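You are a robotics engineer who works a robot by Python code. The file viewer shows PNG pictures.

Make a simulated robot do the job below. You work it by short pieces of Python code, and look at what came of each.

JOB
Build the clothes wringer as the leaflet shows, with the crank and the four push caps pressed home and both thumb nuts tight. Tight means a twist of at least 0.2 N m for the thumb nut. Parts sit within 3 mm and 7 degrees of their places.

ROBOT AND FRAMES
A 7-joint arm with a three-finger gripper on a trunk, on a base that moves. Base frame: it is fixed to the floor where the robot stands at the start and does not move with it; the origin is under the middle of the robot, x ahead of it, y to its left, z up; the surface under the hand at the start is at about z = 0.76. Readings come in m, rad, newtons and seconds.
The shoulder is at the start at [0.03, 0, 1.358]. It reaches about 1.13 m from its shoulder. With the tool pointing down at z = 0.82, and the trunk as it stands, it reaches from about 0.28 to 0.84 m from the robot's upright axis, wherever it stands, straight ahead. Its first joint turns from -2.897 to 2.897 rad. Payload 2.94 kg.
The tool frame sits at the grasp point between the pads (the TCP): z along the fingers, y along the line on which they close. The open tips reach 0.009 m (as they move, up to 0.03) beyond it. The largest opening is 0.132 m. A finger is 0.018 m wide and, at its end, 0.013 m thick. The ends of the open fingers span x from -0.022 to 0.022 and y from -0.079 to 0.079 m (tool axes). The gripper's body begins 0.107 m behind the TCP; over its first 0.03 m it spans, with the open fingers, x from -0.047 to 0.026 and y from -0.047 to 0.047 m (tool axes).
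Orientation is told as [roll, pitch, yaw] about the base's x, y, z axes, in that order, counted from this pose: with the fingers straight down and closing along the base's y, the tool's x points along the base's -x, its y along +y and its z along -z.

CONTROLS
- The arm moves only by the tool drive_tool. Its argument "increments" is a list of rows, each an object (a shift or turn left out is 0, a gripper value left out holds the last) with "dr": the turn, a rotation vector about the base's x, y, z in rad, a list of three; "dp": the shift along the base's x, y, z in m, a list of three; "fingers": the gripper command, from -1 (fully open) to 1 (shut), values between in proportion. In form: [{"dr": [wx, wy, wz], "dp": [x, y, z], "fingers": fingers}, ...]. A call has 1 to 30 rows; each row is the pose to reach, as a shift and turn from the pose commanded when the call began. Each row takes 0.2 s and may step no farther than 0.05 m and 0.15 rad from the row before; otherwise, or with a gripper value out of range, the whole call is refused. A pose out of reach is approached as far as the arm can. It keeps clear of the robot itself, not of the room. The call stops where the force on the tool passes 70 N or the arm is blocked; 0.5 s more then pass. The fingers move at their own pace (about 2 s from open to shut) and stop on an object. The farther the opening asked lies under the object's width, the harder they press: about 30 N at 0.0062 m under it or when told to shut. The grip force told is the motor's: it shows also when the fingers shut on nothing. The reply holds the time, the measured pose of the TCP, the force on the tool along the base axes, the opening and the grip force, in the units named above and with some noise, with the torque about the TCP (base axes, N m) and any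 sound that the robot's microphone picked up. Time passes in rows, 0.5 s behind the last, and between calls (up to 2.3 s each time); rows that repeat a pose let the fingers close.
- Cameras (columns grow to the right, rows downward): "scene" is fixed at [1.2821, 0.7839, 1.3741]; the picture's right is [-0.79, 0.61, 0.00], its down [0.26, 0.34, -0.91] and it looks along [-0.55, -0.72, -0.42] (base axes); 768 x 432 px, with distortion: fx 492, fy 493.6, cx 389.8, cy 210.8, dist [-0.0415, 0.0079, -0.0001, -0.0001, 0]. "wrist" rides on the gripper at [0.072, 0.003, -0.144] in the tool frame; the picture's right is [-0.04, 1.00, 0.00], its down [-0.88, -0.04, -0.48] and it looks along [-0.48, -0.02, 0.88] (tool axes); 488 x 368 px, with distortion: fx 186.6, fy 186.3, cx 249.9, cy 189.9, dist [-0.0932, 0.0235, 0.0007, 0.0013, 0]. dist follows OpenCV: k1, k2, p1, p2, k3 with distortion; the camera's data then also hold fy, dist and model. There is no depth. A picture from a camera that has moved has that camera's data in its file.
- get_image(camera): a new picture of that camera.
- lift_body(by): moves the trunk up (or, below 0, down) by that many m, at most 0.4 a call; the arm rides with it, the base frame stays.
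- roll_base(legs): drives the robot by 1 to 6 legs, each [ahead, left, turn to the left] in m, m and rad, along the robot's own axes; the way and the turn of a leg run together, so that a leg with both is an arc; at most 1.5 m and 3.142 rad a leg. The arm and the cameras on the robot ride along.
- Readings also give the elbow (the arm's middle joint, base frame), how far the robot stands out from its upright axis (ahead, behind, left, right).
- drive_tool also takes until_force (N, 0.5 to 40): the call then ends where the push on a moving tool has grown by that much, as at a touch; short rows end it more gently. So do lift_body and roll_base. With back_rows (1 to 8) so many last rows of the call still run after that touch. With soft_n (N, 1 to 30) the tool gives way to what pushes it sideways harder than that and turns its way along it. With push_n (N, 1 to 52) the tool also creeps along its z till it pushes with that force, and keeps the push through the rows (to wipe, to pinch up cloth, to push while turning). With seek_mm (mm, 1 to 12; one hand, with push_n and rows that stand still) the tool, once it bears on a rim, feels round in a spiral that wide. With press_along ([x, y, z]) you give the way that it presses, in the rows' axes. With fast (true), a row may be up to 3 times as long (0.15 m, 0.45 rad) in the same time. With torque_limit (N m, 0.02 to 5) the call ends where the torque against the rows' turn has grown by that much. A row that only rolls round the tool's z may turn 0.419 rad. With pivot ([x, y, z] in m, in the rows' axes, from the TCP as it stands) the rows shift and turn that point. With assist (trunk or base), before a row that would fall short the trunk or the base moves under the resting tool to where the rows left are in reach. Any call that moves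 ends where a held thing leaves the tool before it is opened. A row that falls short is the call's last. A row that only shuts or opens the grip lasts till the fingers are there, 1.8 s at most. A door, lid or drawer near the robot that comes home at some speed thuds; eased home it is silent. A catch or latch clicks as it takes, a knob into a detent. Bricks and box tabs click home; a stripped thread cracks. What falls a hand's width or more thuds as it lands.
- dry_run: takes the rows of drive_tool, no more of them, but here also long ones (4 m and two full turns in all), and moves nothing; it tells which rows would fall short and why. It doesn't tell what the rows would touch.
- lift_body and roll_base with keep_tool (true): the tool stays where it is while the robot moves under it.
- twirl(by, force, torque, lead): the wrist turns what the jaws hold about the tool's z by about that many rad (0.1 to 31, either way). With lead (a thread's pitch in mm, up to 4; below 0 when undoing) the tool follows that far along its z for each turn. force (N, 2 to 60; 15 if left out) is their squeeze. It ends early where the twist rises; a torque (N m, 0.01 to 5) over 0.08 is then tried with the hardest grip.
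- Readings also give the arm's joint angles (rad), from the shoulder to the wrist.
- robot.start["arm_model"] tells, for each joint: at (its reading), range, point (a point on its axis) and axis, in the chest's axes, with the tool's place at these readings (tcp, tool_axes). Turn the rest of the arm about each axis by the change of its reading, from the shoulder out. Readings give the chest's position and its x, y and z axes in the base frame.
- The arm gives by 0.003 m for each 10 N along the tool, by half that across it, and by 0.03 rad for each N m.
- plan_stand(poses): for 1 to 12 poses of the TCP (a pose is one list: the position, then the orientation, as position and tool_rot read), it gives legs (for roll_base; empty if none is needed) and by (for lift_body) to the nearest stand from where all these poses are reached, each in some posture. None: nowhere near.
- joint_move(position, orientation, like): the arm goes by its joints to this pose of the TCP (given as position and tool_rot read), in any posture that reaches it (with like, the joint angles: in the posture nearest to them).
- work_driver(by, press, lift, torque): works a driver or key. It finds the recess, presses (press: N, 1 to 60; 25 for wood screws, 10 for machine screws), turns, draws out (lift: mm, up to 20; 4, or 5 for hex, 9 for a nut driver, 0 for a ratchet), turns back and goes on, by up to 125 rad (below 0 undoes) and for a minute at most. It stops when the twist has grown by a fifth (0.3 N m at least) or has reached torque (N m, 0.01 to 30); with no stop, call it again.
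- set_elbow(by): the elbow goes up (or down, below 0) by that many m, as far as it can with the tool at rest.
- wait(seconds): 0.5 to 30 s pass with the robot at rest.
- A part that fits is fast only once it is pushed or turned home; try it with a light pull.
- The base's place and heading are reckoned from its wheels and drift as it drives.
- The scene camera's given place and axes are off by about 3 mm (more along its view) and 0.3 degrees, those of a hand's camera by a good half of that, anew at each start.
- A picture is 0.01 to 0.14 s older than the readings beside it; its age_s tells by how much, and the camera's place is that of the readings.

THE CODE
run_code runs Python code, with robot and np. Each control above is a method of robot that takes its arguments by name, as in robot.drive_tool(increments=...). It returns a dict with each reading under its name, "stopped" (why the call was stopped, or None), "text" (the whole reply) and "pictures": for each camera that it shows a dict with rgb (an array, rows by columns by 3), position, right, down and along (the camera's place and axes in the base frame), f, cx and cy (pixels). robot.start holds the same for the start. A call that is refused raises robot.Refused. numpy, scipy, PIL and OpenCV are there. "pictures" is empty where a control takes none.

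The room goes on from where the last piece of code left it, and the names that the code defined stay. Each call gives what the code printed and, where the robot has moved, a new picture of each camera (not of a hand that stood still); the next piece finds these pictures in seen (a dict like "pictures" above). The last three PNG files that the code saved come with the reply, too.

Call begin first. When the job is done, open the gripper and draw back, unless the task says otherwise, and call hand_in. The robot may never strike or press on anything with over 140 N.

Request:
begin()

```text
The code runs in /workdir/runs/start0.
clock: 0.0
position: [0.4462, -0.2952, 1.159]
tool_rot: [0.002, 0.002, 0.001]
wrist_force: [-0.4, -0.2, 0.1]
wrist_torque: [-0.03, -0.04, 0.0]
gripper_width: 0.1317
gripper_force: 0.1
joint angles: [0.62, 0.192, 0.483, 1.791, 0.002, 0.674, -0.621]
elbow: [0.2021, -0.127, 1.726]
trunk travel left (down, up): [-0.422, 0.118]
robot x, y, heading: [0.0008, 0.0005, 0.002]
stands out: [0.513, 0.27, 0.272, 0.383]
chest position: [0.0051, -0.002, 1.3554]
chest axes: [[1.0, 0.0, -0.0036], [0.0, 1.0, 0.0013], [0.0036, -0.0013, 1.0]]
at 0 s; pictures: scene, wrist
```

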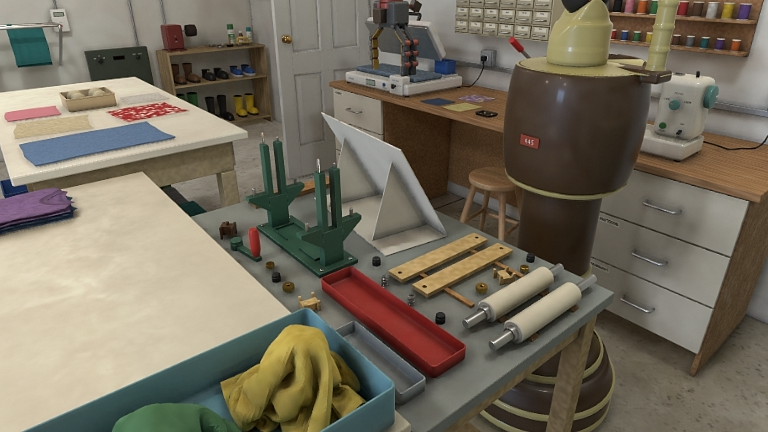

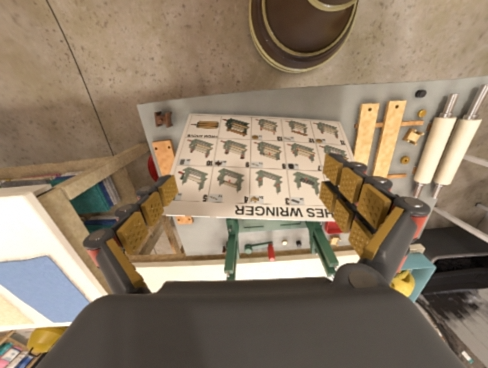

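```python
import cv2, time
from PIL import Image
print(robot.start.keys())
for k,v in robot.start.items():
    if k!='pictures': print(k,v)
for c,p in robot.start['pictures'].items():
    print(c,{k:(v if k!='rgb' else v.shape) for k,v in p.items()})
def save(rgb,name,s=2,box=None):
    im=Image.fromarray(np.asarray(rgb).astype(np.uint8))
    if box: im=im.crop(box)
    im=im.resize((int(im.width*s),int(im.height*s)),Image.BICUBIC)
    im.save(name)
P=robot.start['pictures']
save(P['scene']['rgb'],'a.png',3.5,(190,100,630,400))
save(np.rot90(P['wrist']['rgb'],2),'b.png',3)
```

```text
dict_keys(['stopped', 'text', 'clock', 'position', 'tool_rot', 'wrist_force', 'wrist_torque', 'gripper_width', 'gripper_force', 'joint angles', 'elbow', 'trunk travel left (down, up)', 'robot x, y, heading', 'stands out', 'chest position', 'chest axes', 'pictures', 'arm_model'])
stopped None
text clock: 0.0
position: [0.4462, -0.2952, 1.159]
tool_rot: [0.002, 0.002, 0.001]
wrist_force: [-0.4, -0.2, 0.1]
wrist_torque: [-0.03, -0.04, 0.0]
gripper_width: 0.1317
gripper_force: 0.1
joint angles: [0.62, 0.192, 0.483, 1.791, 0.002, 0.674, -0.621]
elbow: [0.2021, -0.127, 1.726]
trunk travel left (down, up): [-0.422, 0.118]
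robot x, y, heading: [0.0008, 0.0005, 0.002]
stands out: [0.513, 0.27, 0.272, 0.383]
chest position: [0.0051, -0.002, 1.3554]
chest axes: [[1.0, 0.0, -0.0036], [0.0, 1.0, 0.0013], [0.0036, -0.0013, 1.0]]
clock 0.0
position [0.4462, -0.2952, 1.159]
tool_rot [0.002, 0.002, 0.001]
wrist_force [-0.4, -0.2, 0.1]
wrist_torque [-0.03, -0.04, 0.0]
gripper_width 0.1317
gripper_force 0.1
joint angles [0.62, 0.192, 0.483, 1.791, 0.002, 0.674, -0.621]
elbow [0.2021, -0.127, 1.726]
trunk travel left (down, up) [-0.422, 0.118]
robot x, y, heading [0.0008, 0.0005, 0.002]
stands out [0.513, 0.27, 0.272, 0.383]
chest position [0.0051, -0.002, 1.3554]
chest axes [[1.0, 0.0, -0.0036], [0.0, 1.0, 0.0013], [0.0036, -0.0013, 1.0]]
arm_model {'at': [0.61942, 0.19146, 0.48398, 1.79088, 0.00192, 0.67282, -0.62081], 'range': [[-2.86234, 2.86234], [-1.46608, 2.05949], [-0.45379, 1.65806], [0.03491, 2.56563], [-2.86234, 2.86234], [-2.00713, 2.00713], [-3.00197, 3.00197]], 'point': [[0.0257, 0.0015, -0.1768], [0.0251, 0.0017, 0.0012], [0.0589, -0.0227, 0.2208], [0.1987, -0.1225, 0.37], [0.2926, -0.1894, 0.2933], [0.4362, -0.2915, 0.0748], [0.4367, -0.2916, 0.0048]], 'axis': [[0.0036, -0.0013, -1.0], [0.5805, 0.8143, 0.0011], [0.5805, 0.8143, 0.0011], [0.5805, 0.8143, 0.0011], [0.5117, -0.3638, -0.7783], [0.5817, 0.8134, 0.0023], [0.0061, -0.0016, -1.0]], 'slides': [False, False, False, False, False, False, False], 'tcp': [0.4379, -0.2919, -0.1932], 'tool_axes': [[-1.0, 0.0, -0.0061], [0.0, 1.0, -0.0016], [0.0061, -0.0016, -1.0]]}
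scene {'position': array([1.2821, 0.7839, 1.3741]), 'right': array([-0.794 ,  0.6079,  0.    ]), 'down': array([ 0.2583,  0.3374, -0.9053]), 'along': array([-0.5503, -0.7188, -0.4249]), 'f': 492.0, 'cx': 389.8, 'cy': 210.8, 'fy': 493.6, 'dist': array([-0.0415,  0.0079, -0.0001, -0.0001,  0.    ]), 'model': 'radial', 'age_s': 0.087, 'rgb': (432, 768, 3)}
wrist {'position': array([ 0.3745, -0.2919,  1.3036]), 'right': array([0.0438, 0.9991, 0.0013]), 'down': array([ 0.8789, -0.0391,  0.4754]), 'along': array([ 0.475 , -0.0197, -0.8798]), 'f': 186.6, 'cx': 249.9, 'cy': 189.9, 'fy': 186.3, 'dist': array([-0.0932,  0.0235,  0.0007,  0.0013,  0.    ]), 'model': 'radial', 'age_s': 0.043, 'rgb': (368, 488, 3)}
at 0 s; pictures: a.png, b.png
```

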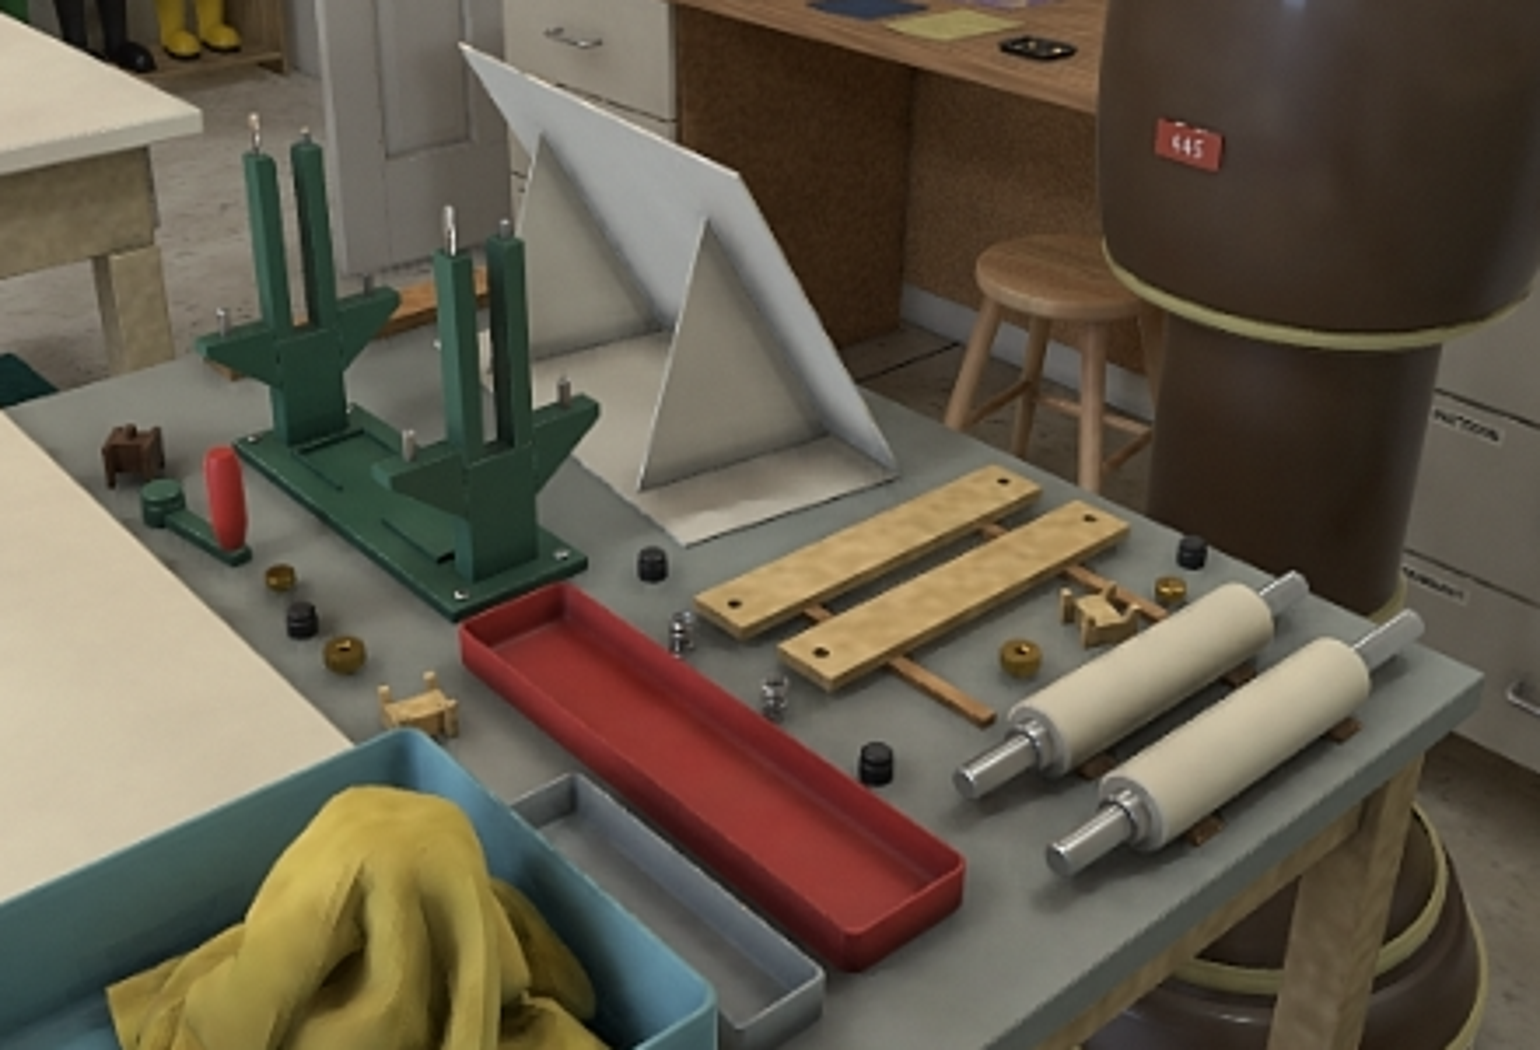

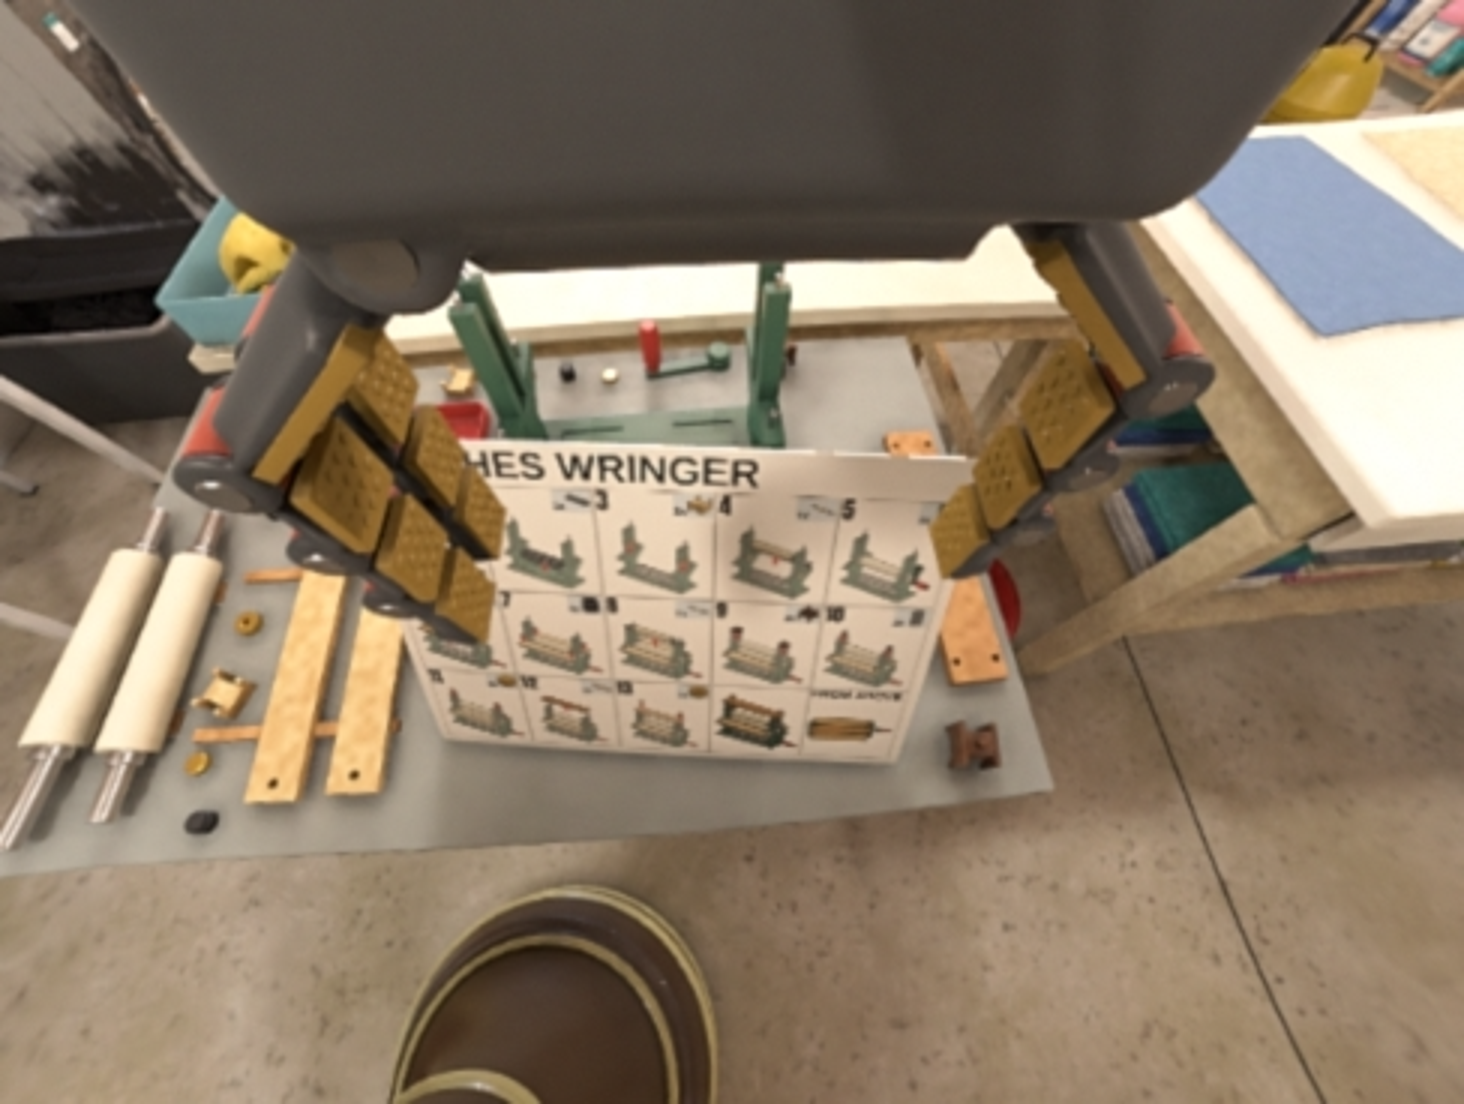

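```python
from scipy.spatial.transform import Rotation as Rot
np.set_printoptions(precision=4,suppress=True,linewidth=150)
R0=np.diag([-1.,1,-1])
def Rof(rpy): return Rot.from_euler('xyz',rpy).as_matrix()@R0
def rpyof(R): return Rot.from_matrix(R@R0.T).as_euler('xyz')
def camK(p): return np.array([[p['f'],0,p['cx']],[0,p.get('fy',p['f']),p['cy']],[0,0,1.]])
def camR(p):
    M=np.array([p['right'],p['down'],p['along']]).T
    u,s,vt=np.linalg.svd(M); return u@vt
def ray(p,uv):
    n=cv2.undistortPointsIter(np.array([[uv]],float),camK(p),np.array(p['dist'],float),None,None,(3,50,1e-9))[0,0]
    d=camR(p)@np.array([n[0],n[1],1.]); return np.array(p['position'],float),d/np.linalg.norm(d)
def proj(p,X):
    X=np.atleast_2d(np.array(X,float)); Xc=(X-p['position'])@camR(p)
    return cv2.projectPoints(Xc,np.zeros(3),np.zeros(3),camK(p),np.array(p['dist'],float))[0][:,0]
def onz(p,uv,z):
    o,d=ray(p,uv); return o+d*(z-o[2])/d[2]
def tri(obs):
    A=np.zeros((3,3));b=np.zeros(3)
    for p,uv in obs:
        o,d=ray(p,uv);M=np.eye(3)-np.outer(d,d);A+=M;b+=M@o
    X=np.linalg.solve(A,b)
    return X,[np.round(proj(p,X)[0]-uv,1).tolist() for p,uv in obs]
S0=P['scene'];W0=P['wrist']
print(tri([(S0,(321,112)),(W0,(163.7,214.3))]))
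print(tri([(S0,(447,236)),(W0,(338.7,119.7))]))
print(onz(W0,(188.7,113),0.76),onz(W0,(338.7,119.7),0.76))
for n,uv in dict(tblcorner=(613,292),stud=(318.5,160),tray=(432,368),crank=(237,245),fr1=(322,275),fr2=(357,260),fr3=(257,227)).items(): print(n,onz(S0,uv,0.76))
print(onz(W0,(136,104),0.76))
```

```text
(array([ 0.5751, -0.4664,  1.0222]), [[0.9, 0.8], [-1.1, 1.6]])
(array([ 0.4549, -0.0429,  0.7561]), [[0.6, -0.1], [-0.4, 0.4]])
[ 0.4183 -0.4628  0.76  ] [ 0.4532 -0.0435  0.76  ]
tblcorner [0.3522 0.3737 0.76  ]
stud [ 0.4271 -0.7749  0.76  ]
tray [0.8214 0.3039 0.76  ]
crank [ 0.9237 -0.3299  0.76  ]
fr1 [ 0.8216 -0.0745  0.76  ]
fr2 [ 0.72   -0.0811  0.76  ]
fr3 [ 0.8407 -0.3941  0.76  ]
[ 0.3834 -0.6074  0.76  ]
at 0 s; pictures: none, as the robot has not moved
```

```python
class St: pass
st=St(); st.r=robot.start; st.f=-1.0
def upd(r):
    st.r=r; return r
def pos(): return np.array(st.r['position'],float)
def Rm(): return Rof(st.r['tool_rot'])
def brief(r=None):
    r=r or st.r
    print('t',r['clock'],'p',r['position'],'rot',r['tool_rot'],'F',r['wrist_force'],'T',r['wrist_torque'],'w',r['gripper_width'],'gf',r['gripper_force'],'stop',r['stopped'],{k:r[k] for k in r if 'sound' in k or 'heard' in k})
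def mkrows(dp,dr,step=0.04,rstep=0.12,f=None,hold=0):
    dp=np.array(dp,float);dr=np.array(dr,float)
    n=max(1,int(np.ceil(max(np.linalg.norm(dp)/step,np.linalg.norm(dr)/rstep)-1e-9)))
    rows=[dict(dp=(dp*i/n).tolist(),dr=(dr*i/n).tolist()) for i in list(range(1,n+1))+[n]*hold]
    if f is not None:
        for r in rows:r['fingers']=float(f)
    return rows
def rel(dp=(0,0,0),dr=(0,0,0),step=0.04,rstep=0.12,f=None,hold=0,**kw):
    dp=np.array(dp,float);dr=np.array(dr,float)
    n=max(1,int(np.ceil(max(np.linalg.norm(dp)/step,np.linalg.norm(dr)/rstep)-1e-9)))
    k=int(np.ceil((n+hold)/30))
    if k>1: k=int(np.ceil(n/(30-hold)))
    for i in range(k):
        r=upd(robot.drive_tool(increments=mkrows(dp/k,dr/k,step,rstep,f,hold if i==k-1 else 0),**kw))
        if r['stopped']: print('STOPPED:',r['stopped']); break
    if f is not None: st.f=f
    return r
def delta(p,R):
    return np.array(p,float)-pos(), (np.zeros(3) if R is None else Rot.from_matrix(R@Rm().T).as_rotvec())
def dry(p,rpy):
    dp,dr=delta(p,Rof(rpy)); n=10
    r=robot.dry_run(increments=[dict(dp=(dp*i/n).tolist(),dr=(dr*i/n).tolist()) for i in range(1,n+1)]); print(r['text']); return r
def goto(p,rpy=None,**kw):
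    R=None if rpy is None else (np.array(rpy) if np.shape(rpy)==(3,3) else Rof(rpy))
    dp,dr=delta(p,R); return rel(dp,dr,**kw)
def img(c='wrist'):
    r=robot.get_image(camera=c); return r['pictures'][c]
LA=np.array([0.4549,-0.0429,0.758]);LB=np.array([0.4183,-0.4628,0.758]);LC=np.array([0.5751,-0.4664,1.0222])
eu=(LB-LA)/np.linalg.norm(LB-LA); ev=(LC-LB); ev-=eu*(ev@eu); LH=np.linalg.norm(ev); ev/=LH; en=np.cross(eu,ev)
print(eu,ev,en,LH,(LC-LB)@eu)
tgt=LA+eu*0.21+ev*0.17+en*0.07
print(tgt)
dry([0.42,-0.26,1.1],[0,-0.55,-0.08])
dry(tgt,[0,-0.55,-0.08])
```

```text
[-0.0868 -0.9962  0.    ] [ 0.5078 -0.0443  0.8604] [-0.8571  0.0747  0.5097] 0.30708346518797697 -0.010029227694320991
[ 0.463  -0.2544  0.9399]
every row is in reach
every row is in reach
at 0 s; pictures: scene, wrist
```

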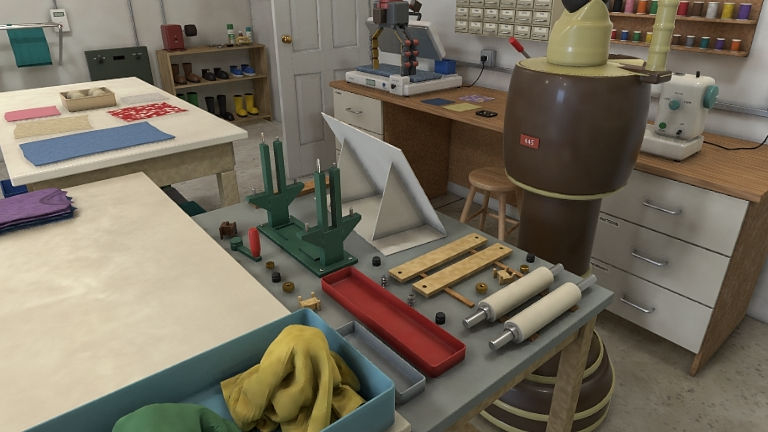

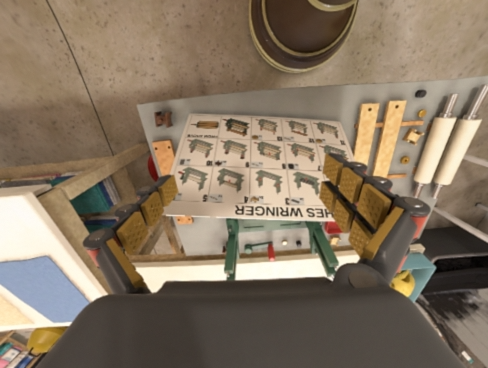

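```python
goto([0.42,-0.26,1.1],[0,-0.55,-0.08]); brief()
goto(LA+eu*0.21+ev*0.2+en*0.05,[0,-0.55,-0.08],hold=2); brief()
def rectify(p,O,eu,ev,u0,u1,v0,v1,res):
    us=np.arange(u0,u1,res);vs=np.arange(v1,v0,-res)
    U,V=np.meshgrid(us,vs);X=O+U[...,None]*eu+V[...,None]*ev
    Xc=(X-p['position'])@camR(p); x=Xc[...,0]/Xc[...,2];y=Xc[...,1]/Xc[...,2]
    k1,k2,p1,p2,k3=p['dist'];r2=x*x+y*y;g=1+k1*r2+k2*r2*r2+k3*r2**3
    mx=(x*g+2*p1*x*y+p2*(r2+2*x*x))*p['f']+p['cx'];my=(y*g+p1*(r2+2*y*y)+2*p2*x*y)*p['fy']+p['cy']
    bad=(Xc[...,2]<=0)|(r2>6); mx[bad]=-10
    return cv2.remap(np.ascontiguousarray(p['rgb']),mx.astype(np.float32),my.astype(np.float32),cv2.INTER_CUBIC)
w=img()
Image.fromarray(rectify(w,LA,eu,ev,-0.01,0.43,-0.01,0.32,0.0003)).save('a.png')
```

```text
t 2.2 p [0.417, -0.2578, 1.1001] rot [0.004, -0.554, -0.081] F [0.1, -0.4, -0.7] T [-0.01, -0.02, -0.01] w 0.1317 gf 0.1 stop None {}
t 4.8 p [0.4968, -0.2593, 0.957] rot [-0.006, -0.549, -0.075] F [0.8, 0.7, -0.6] T [0.0, 0.01, 0.0] w 0.1317 gf 0.0 stop None {}
at 5 s; pictures: scene, wrist, a.png
```

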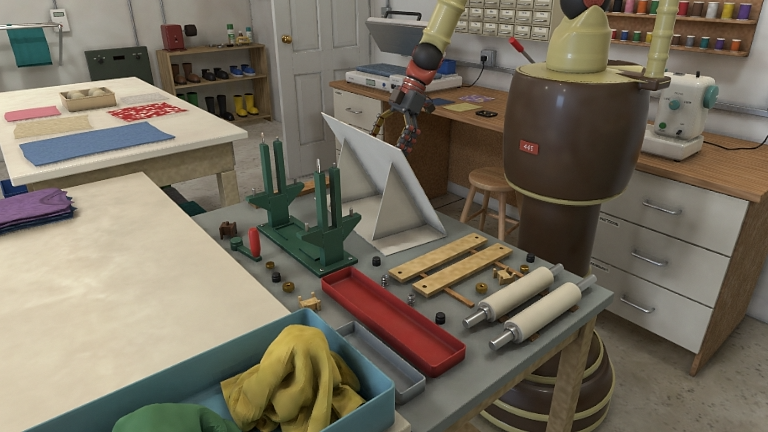

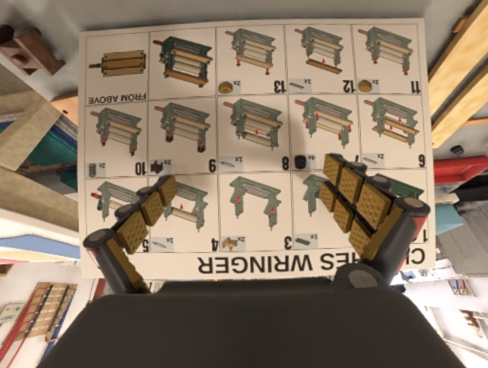

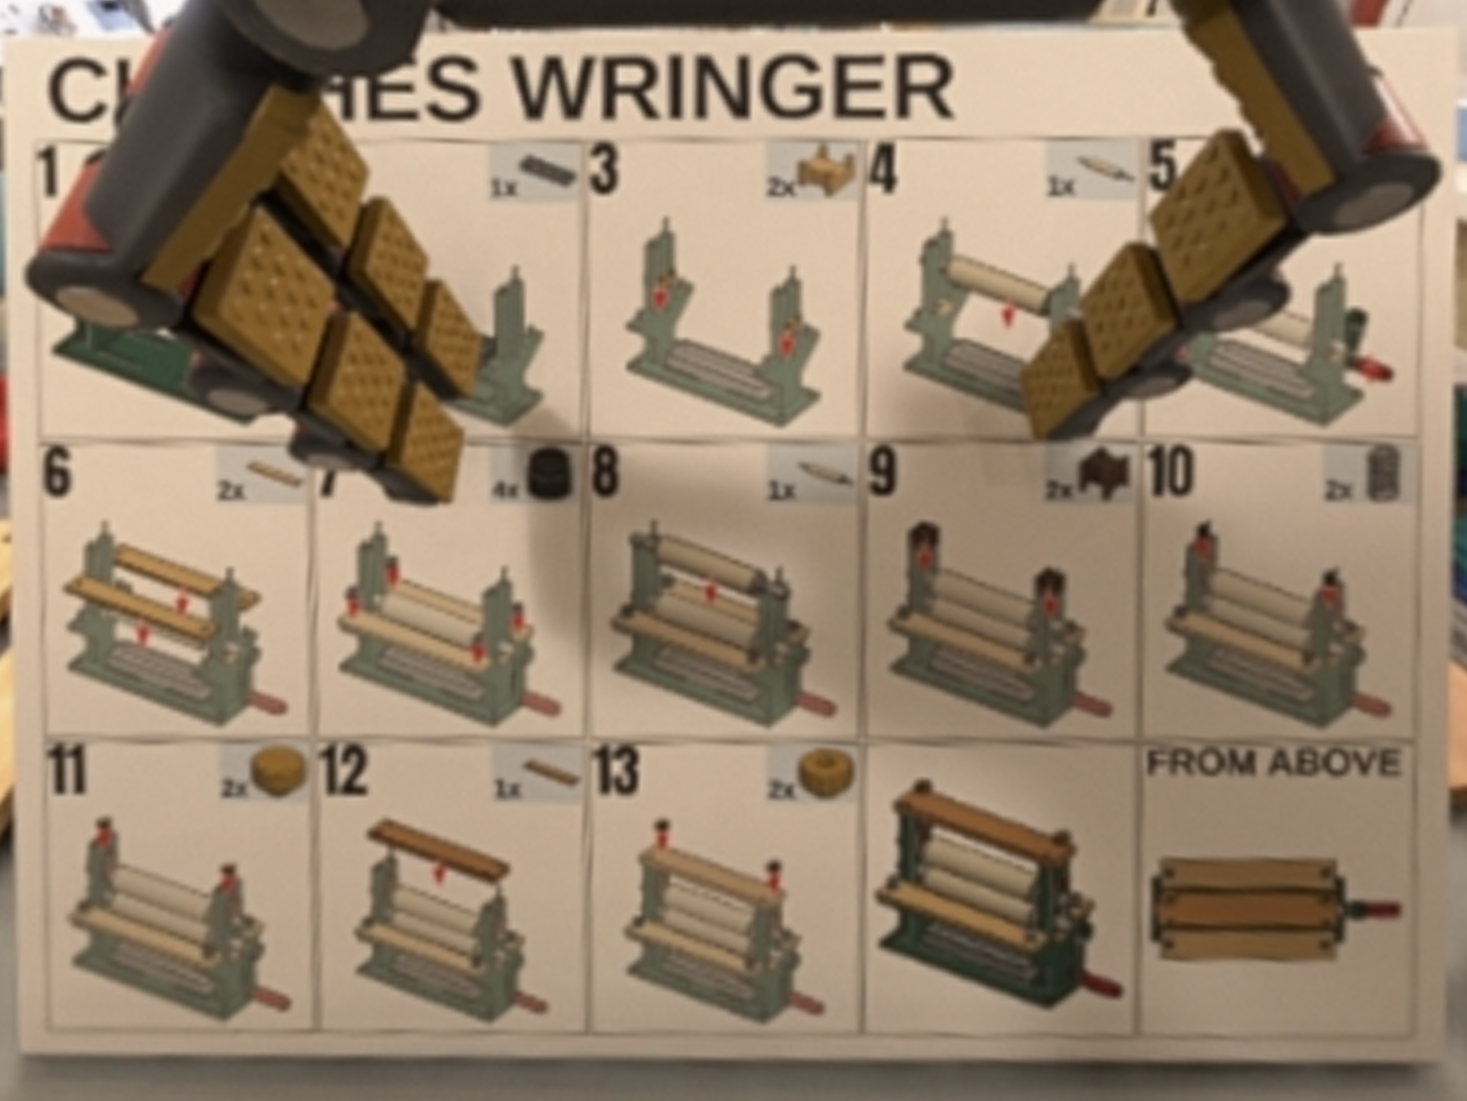

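```python
def Rz(a): return Rot.from_rotvec([0,0,a]).as_matrix()
def Ry(a): return Rot.from_rotvec([0,a,0]).as_matrix()
def Rx(a): return Rot.from_rotvec([a,0,0]).as_matrix()
goto([0.40,-0.26,1.1],[0,0,-0.08]); print(st.r['joint angles'])
rel(dr=[0,0,-0.3]); print(st.r['joint angles'])
```

```text
[0.613, 0.209, 0.562, 1.927, -0.005, 0.438, -0.525]
[0.613, 0.209, 0.562, 1.923, -0.005, 0.447, -0.223]
at 8 s; pictures: scene, wrist
```

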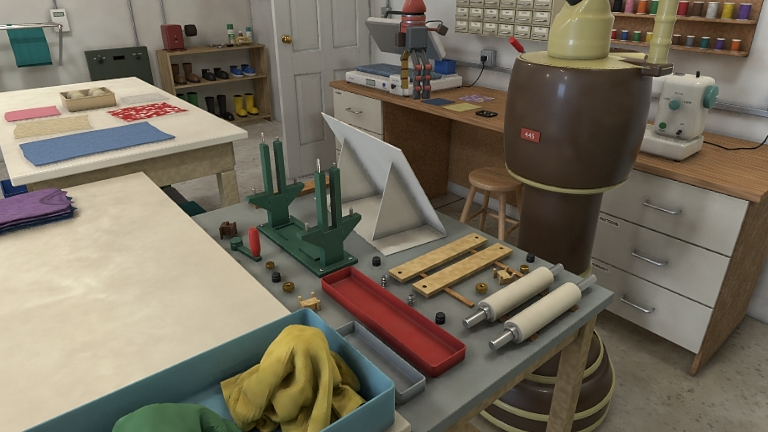

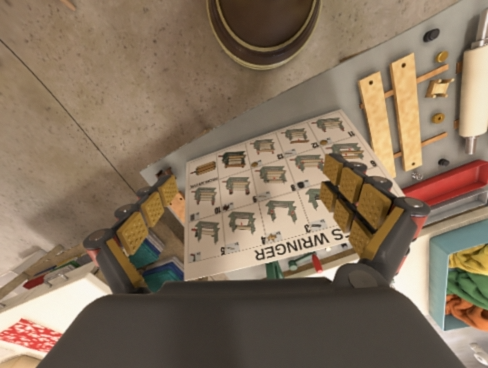

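```python
rel(dr=[0,0,-2.8],rstep=0.3); print(st.r['joint angles'])
RL=Rz(-0.087)@Ry(-0.45)@Rz(-np.pi+0.05)@R0
goto(LA+eu*0.29+ev*0.17+en*0.10,RL); brief()
goto(LA+eu*0.29+ev*0.15+en*0.04,RL,hold=2); brief(); print(st.r['joint angles'])
def imgavg(n=4,c='wrist'):
    ps=[img(c) for i in range(n)]
    p=dict(ps[0]); p['rgb']=np.mean([q['rgb'].astype(np.float32) for q in ps],0).round().astype(np.uint8)
    for k in ['position','right','down','along']: p[k]=np.mean([q[k] for q in ps],0)
    return p
w=imgavg(4)
Image.fromarray(rectify(w,LA,eu,ev,0.15,0.43,0.09,0.30,0.0002)).save('a.png')
```

```text
[0.613, 0.201, 0.579, 1.915, -0.002, 0.445, 2.571]
t 12.5 p [0.4297, -0.3335, 0.957] rot [0.014, 0.45, 3.11] F [0.3, -1.1, -0.9] T [0.04, 0.01, -0.01] w 0.1317 gf 0.4 stop None {}
t 14.3 p [0.4721, -0.3347, 0.9094] rot [0.028, 0.452, 3.107] F [0.6, 0.1, 1.0] T [0.02, 0.01, -0.01] w 0.1317 gf 0.0 stop None {}
[0.785, 0.148, 1.466, 1.126, 1.445, 0.284, 1.009]
at 14 s; pictures: scene, wrist, a.png
```

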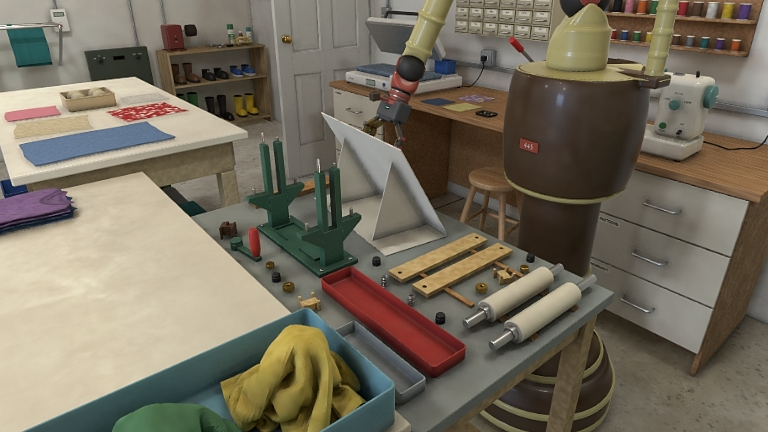

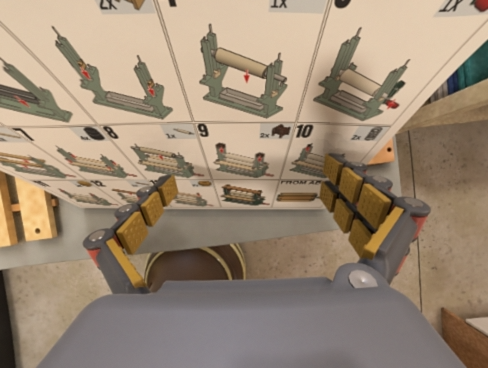

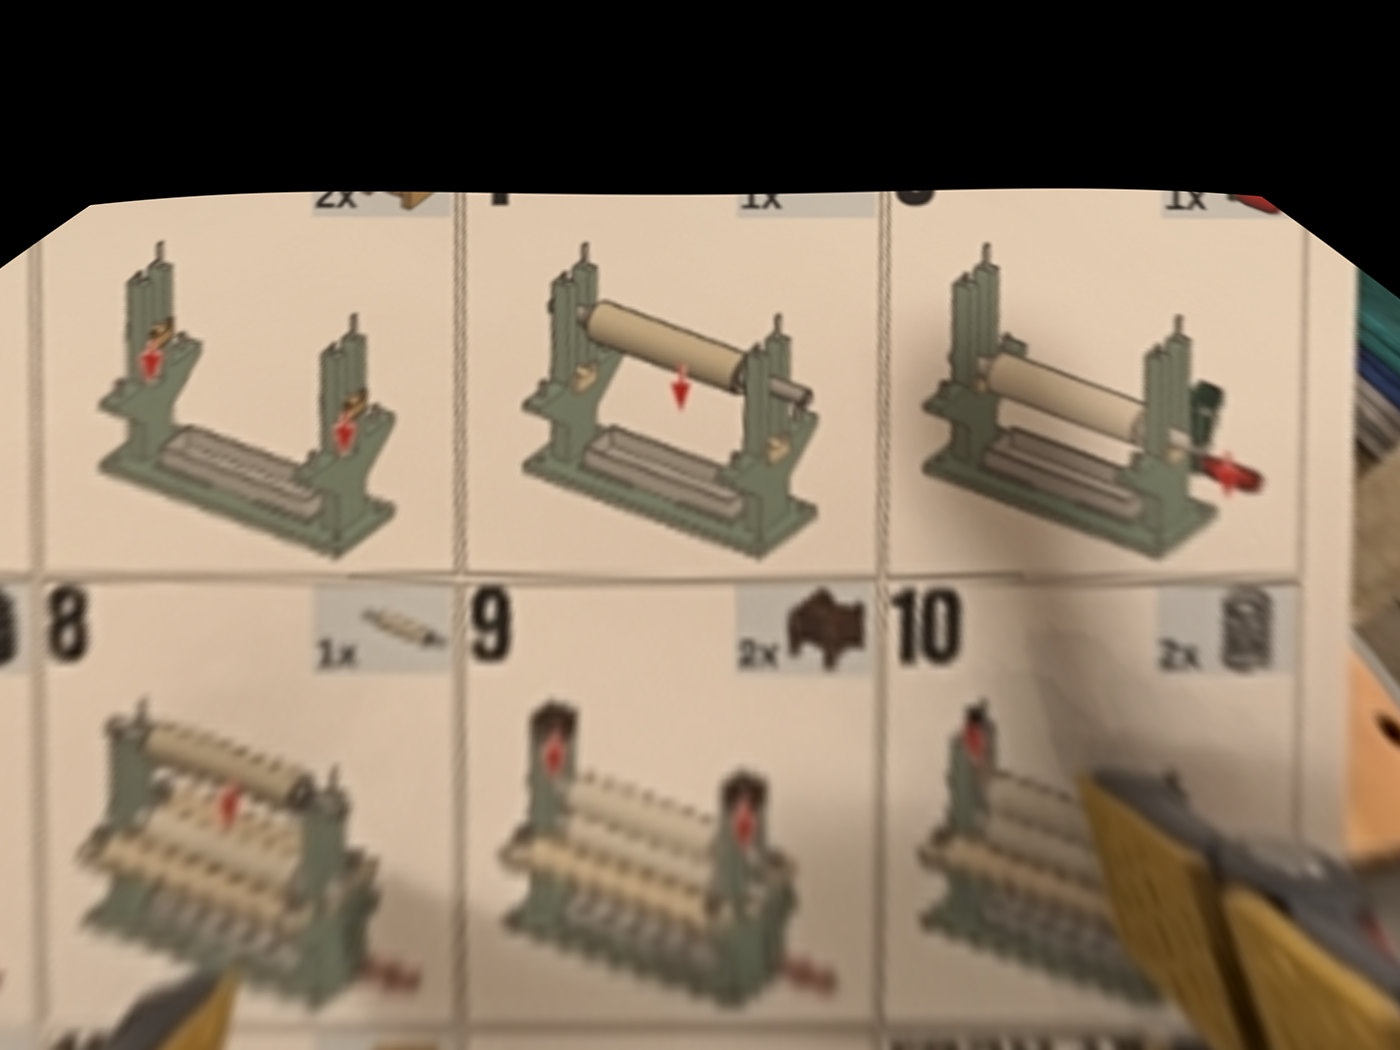

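```python
LV={}
def leaf(u,v,d=0.035,R=None,n=3):
    goto(LA+eu*u+ev*v+en*d,RL if R is None else R,hold=2,step=0.025); print(st.r['joint angles'],st.r['wrist_force'])
    LV[(u,v)]=imgavg(n); return LV[(u,v)]
w=leaf(0.31,0.185)
Image.fromarray(rectify(w,LA,eu,ev,0.16,0.43,0.18,0.29,0.00018)).save('a.png')
w=leaf(0.11,0.18)
Image.fromarray(rectify(w,LA,eu,ev,-0.01,0.26,0.18,0.29,0.00018)).save('b.png')
w=leaf(0.11,0.09)
Image.fromarray(rectify(w,LA,eu,ev,-0.01,0.26,0.06,0.195,0.00018)).save('c.png')
```

```text
[0.789, 0.218, 1.293, 1.201, 1.346, 0.291, 1.11] [0.1, 1.1, 0.1]
[0.389, -0.12, 1.679, 1.211, 2.026, 0.145, 0.784] [-1.1, -0.2, -0.3]
[0.433, 0.108, 1.684, 1.173, 2.588, 0.288, 0.169] [0.0, -0.2, 0.4]
at 20 s; pictures: scene, wrist, a.png, b.png, c.png
```

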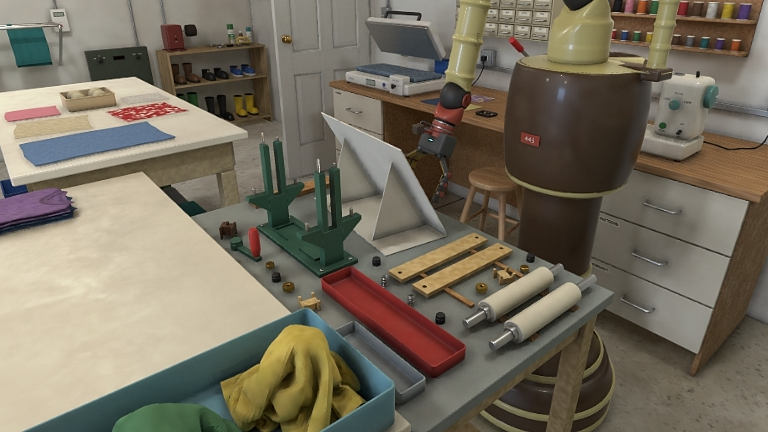

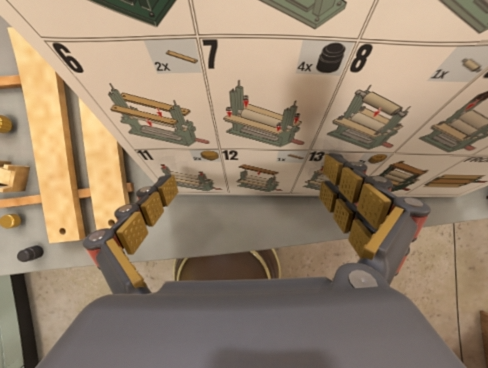

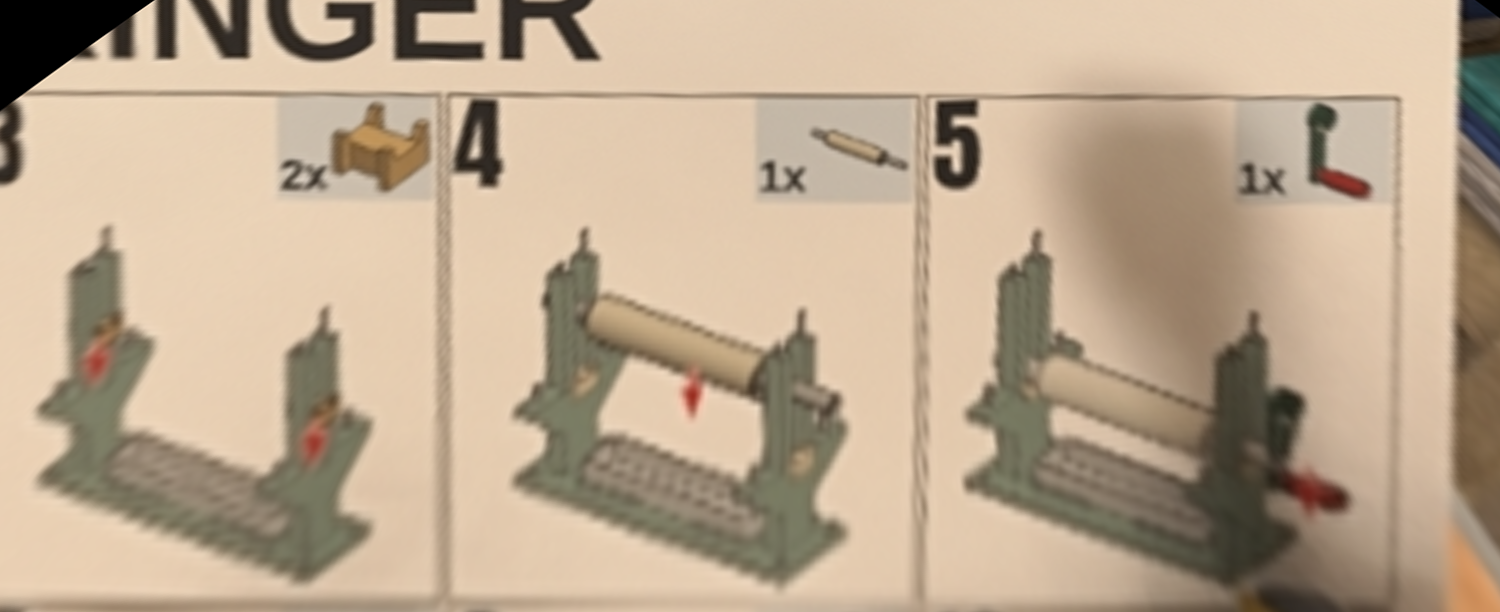

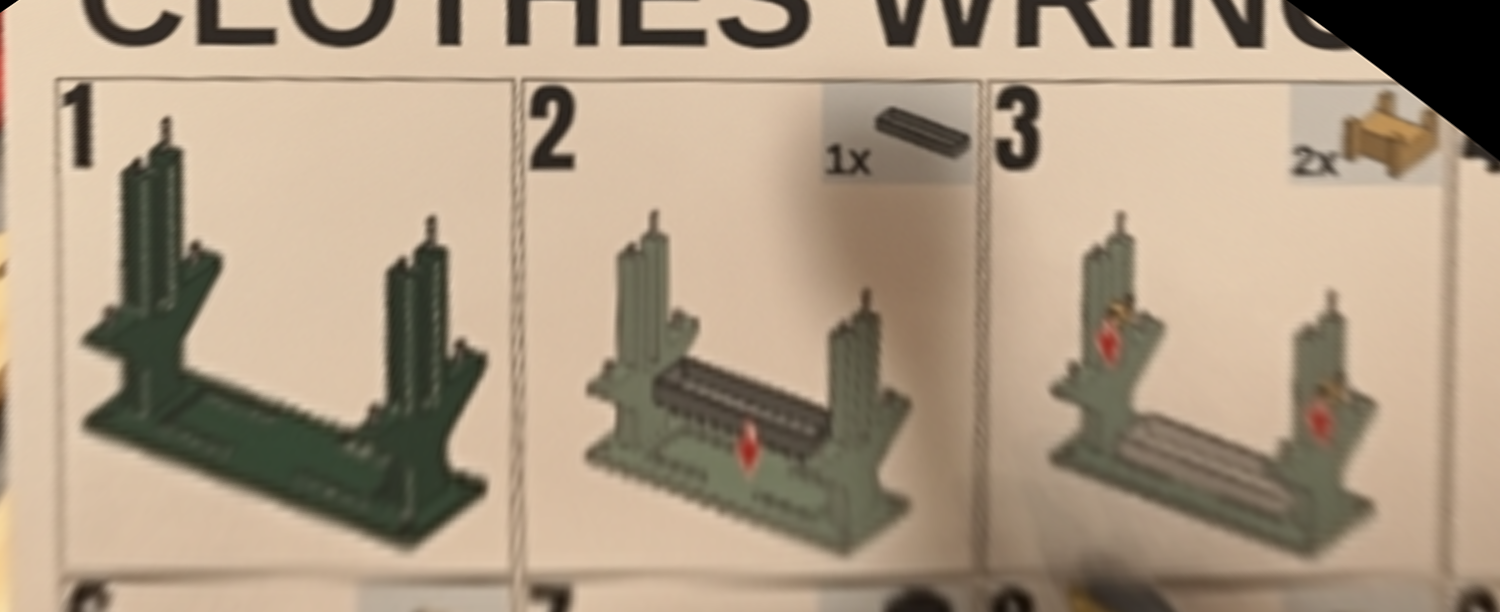

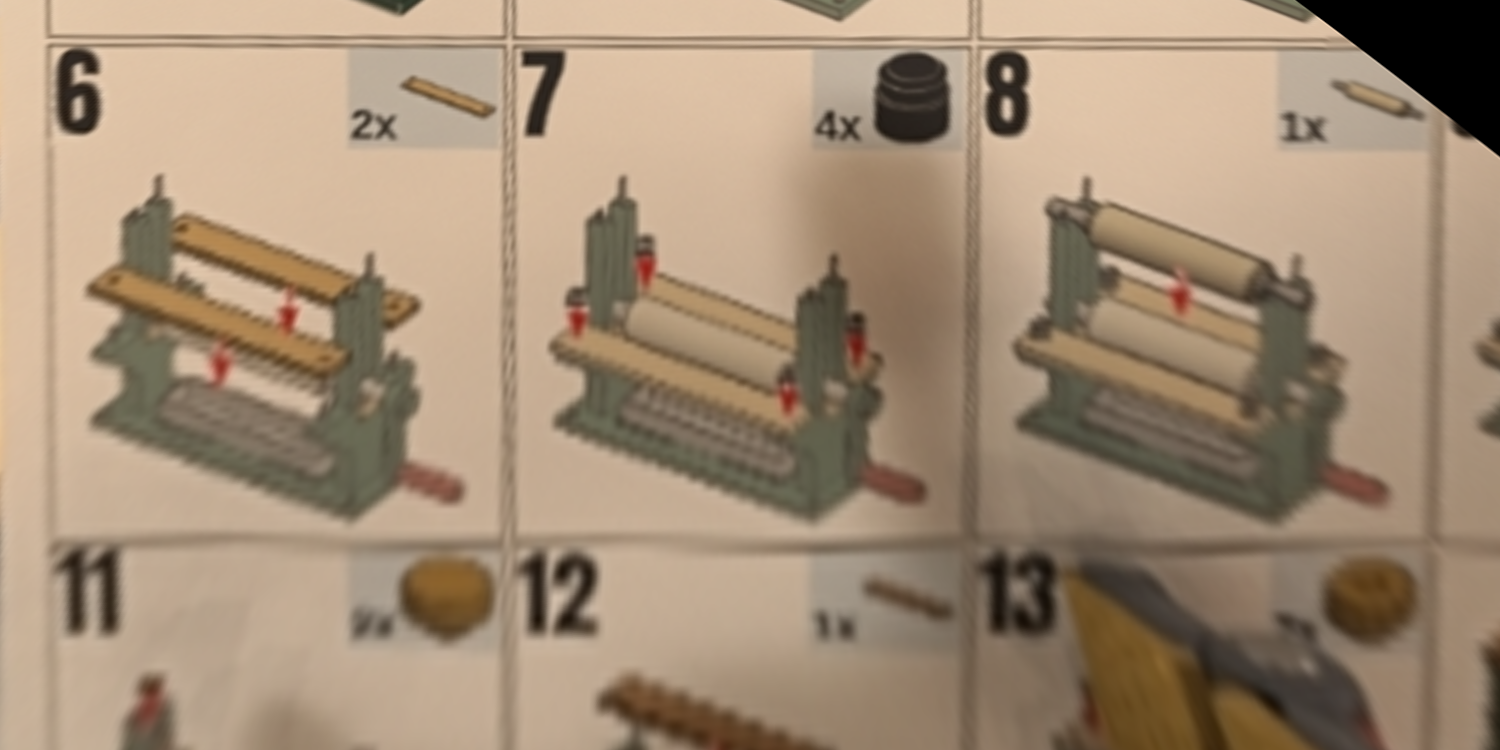

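```python
w=leaf(0.31,0.095)
Image.fromarray(rectify(w,LA,eu,ev,0.16,0.43,0.08,0.195,0.00018)).save('a.png')
RL2=Rz(-0.087)@Ry(-0.6)@Rz(-np.pi+0.05)@R0
w=leaf(0.31,0.035,d=0.04,R=RL2); print(pos())
Image.fromarray(rectify(w,LA,eu,ev,0.16,0.43,0.0,0.11,0.00018)).save('b.png')
w=leaf(0.13,0.035,d=0.04,R=RL2)
Image.fromarray(rectify(w,LA,eu,ev,-0.01,0.26,0.0,0.11,0.00018)).save('c.png')
```

```text
[0.86, 0.55, 1.175, 1.225, 1.993, 0.347, 0.356] [-0.4, 0.7, -0.8]
[0.972, 0.613, 1.368, 1.047, 2.11, 0.534, 0.122] [0.1, 0.2, 0.1]
[ 0.4106 -0.3494  0.8079]
[0.565, 0.386, 1.682, 1.103, 2.693, 0.63, -0.084] [-0.1, -0.5, -0.9]
at 26 s; pictures: scene, wrist, a.png, b.png, c.png
```

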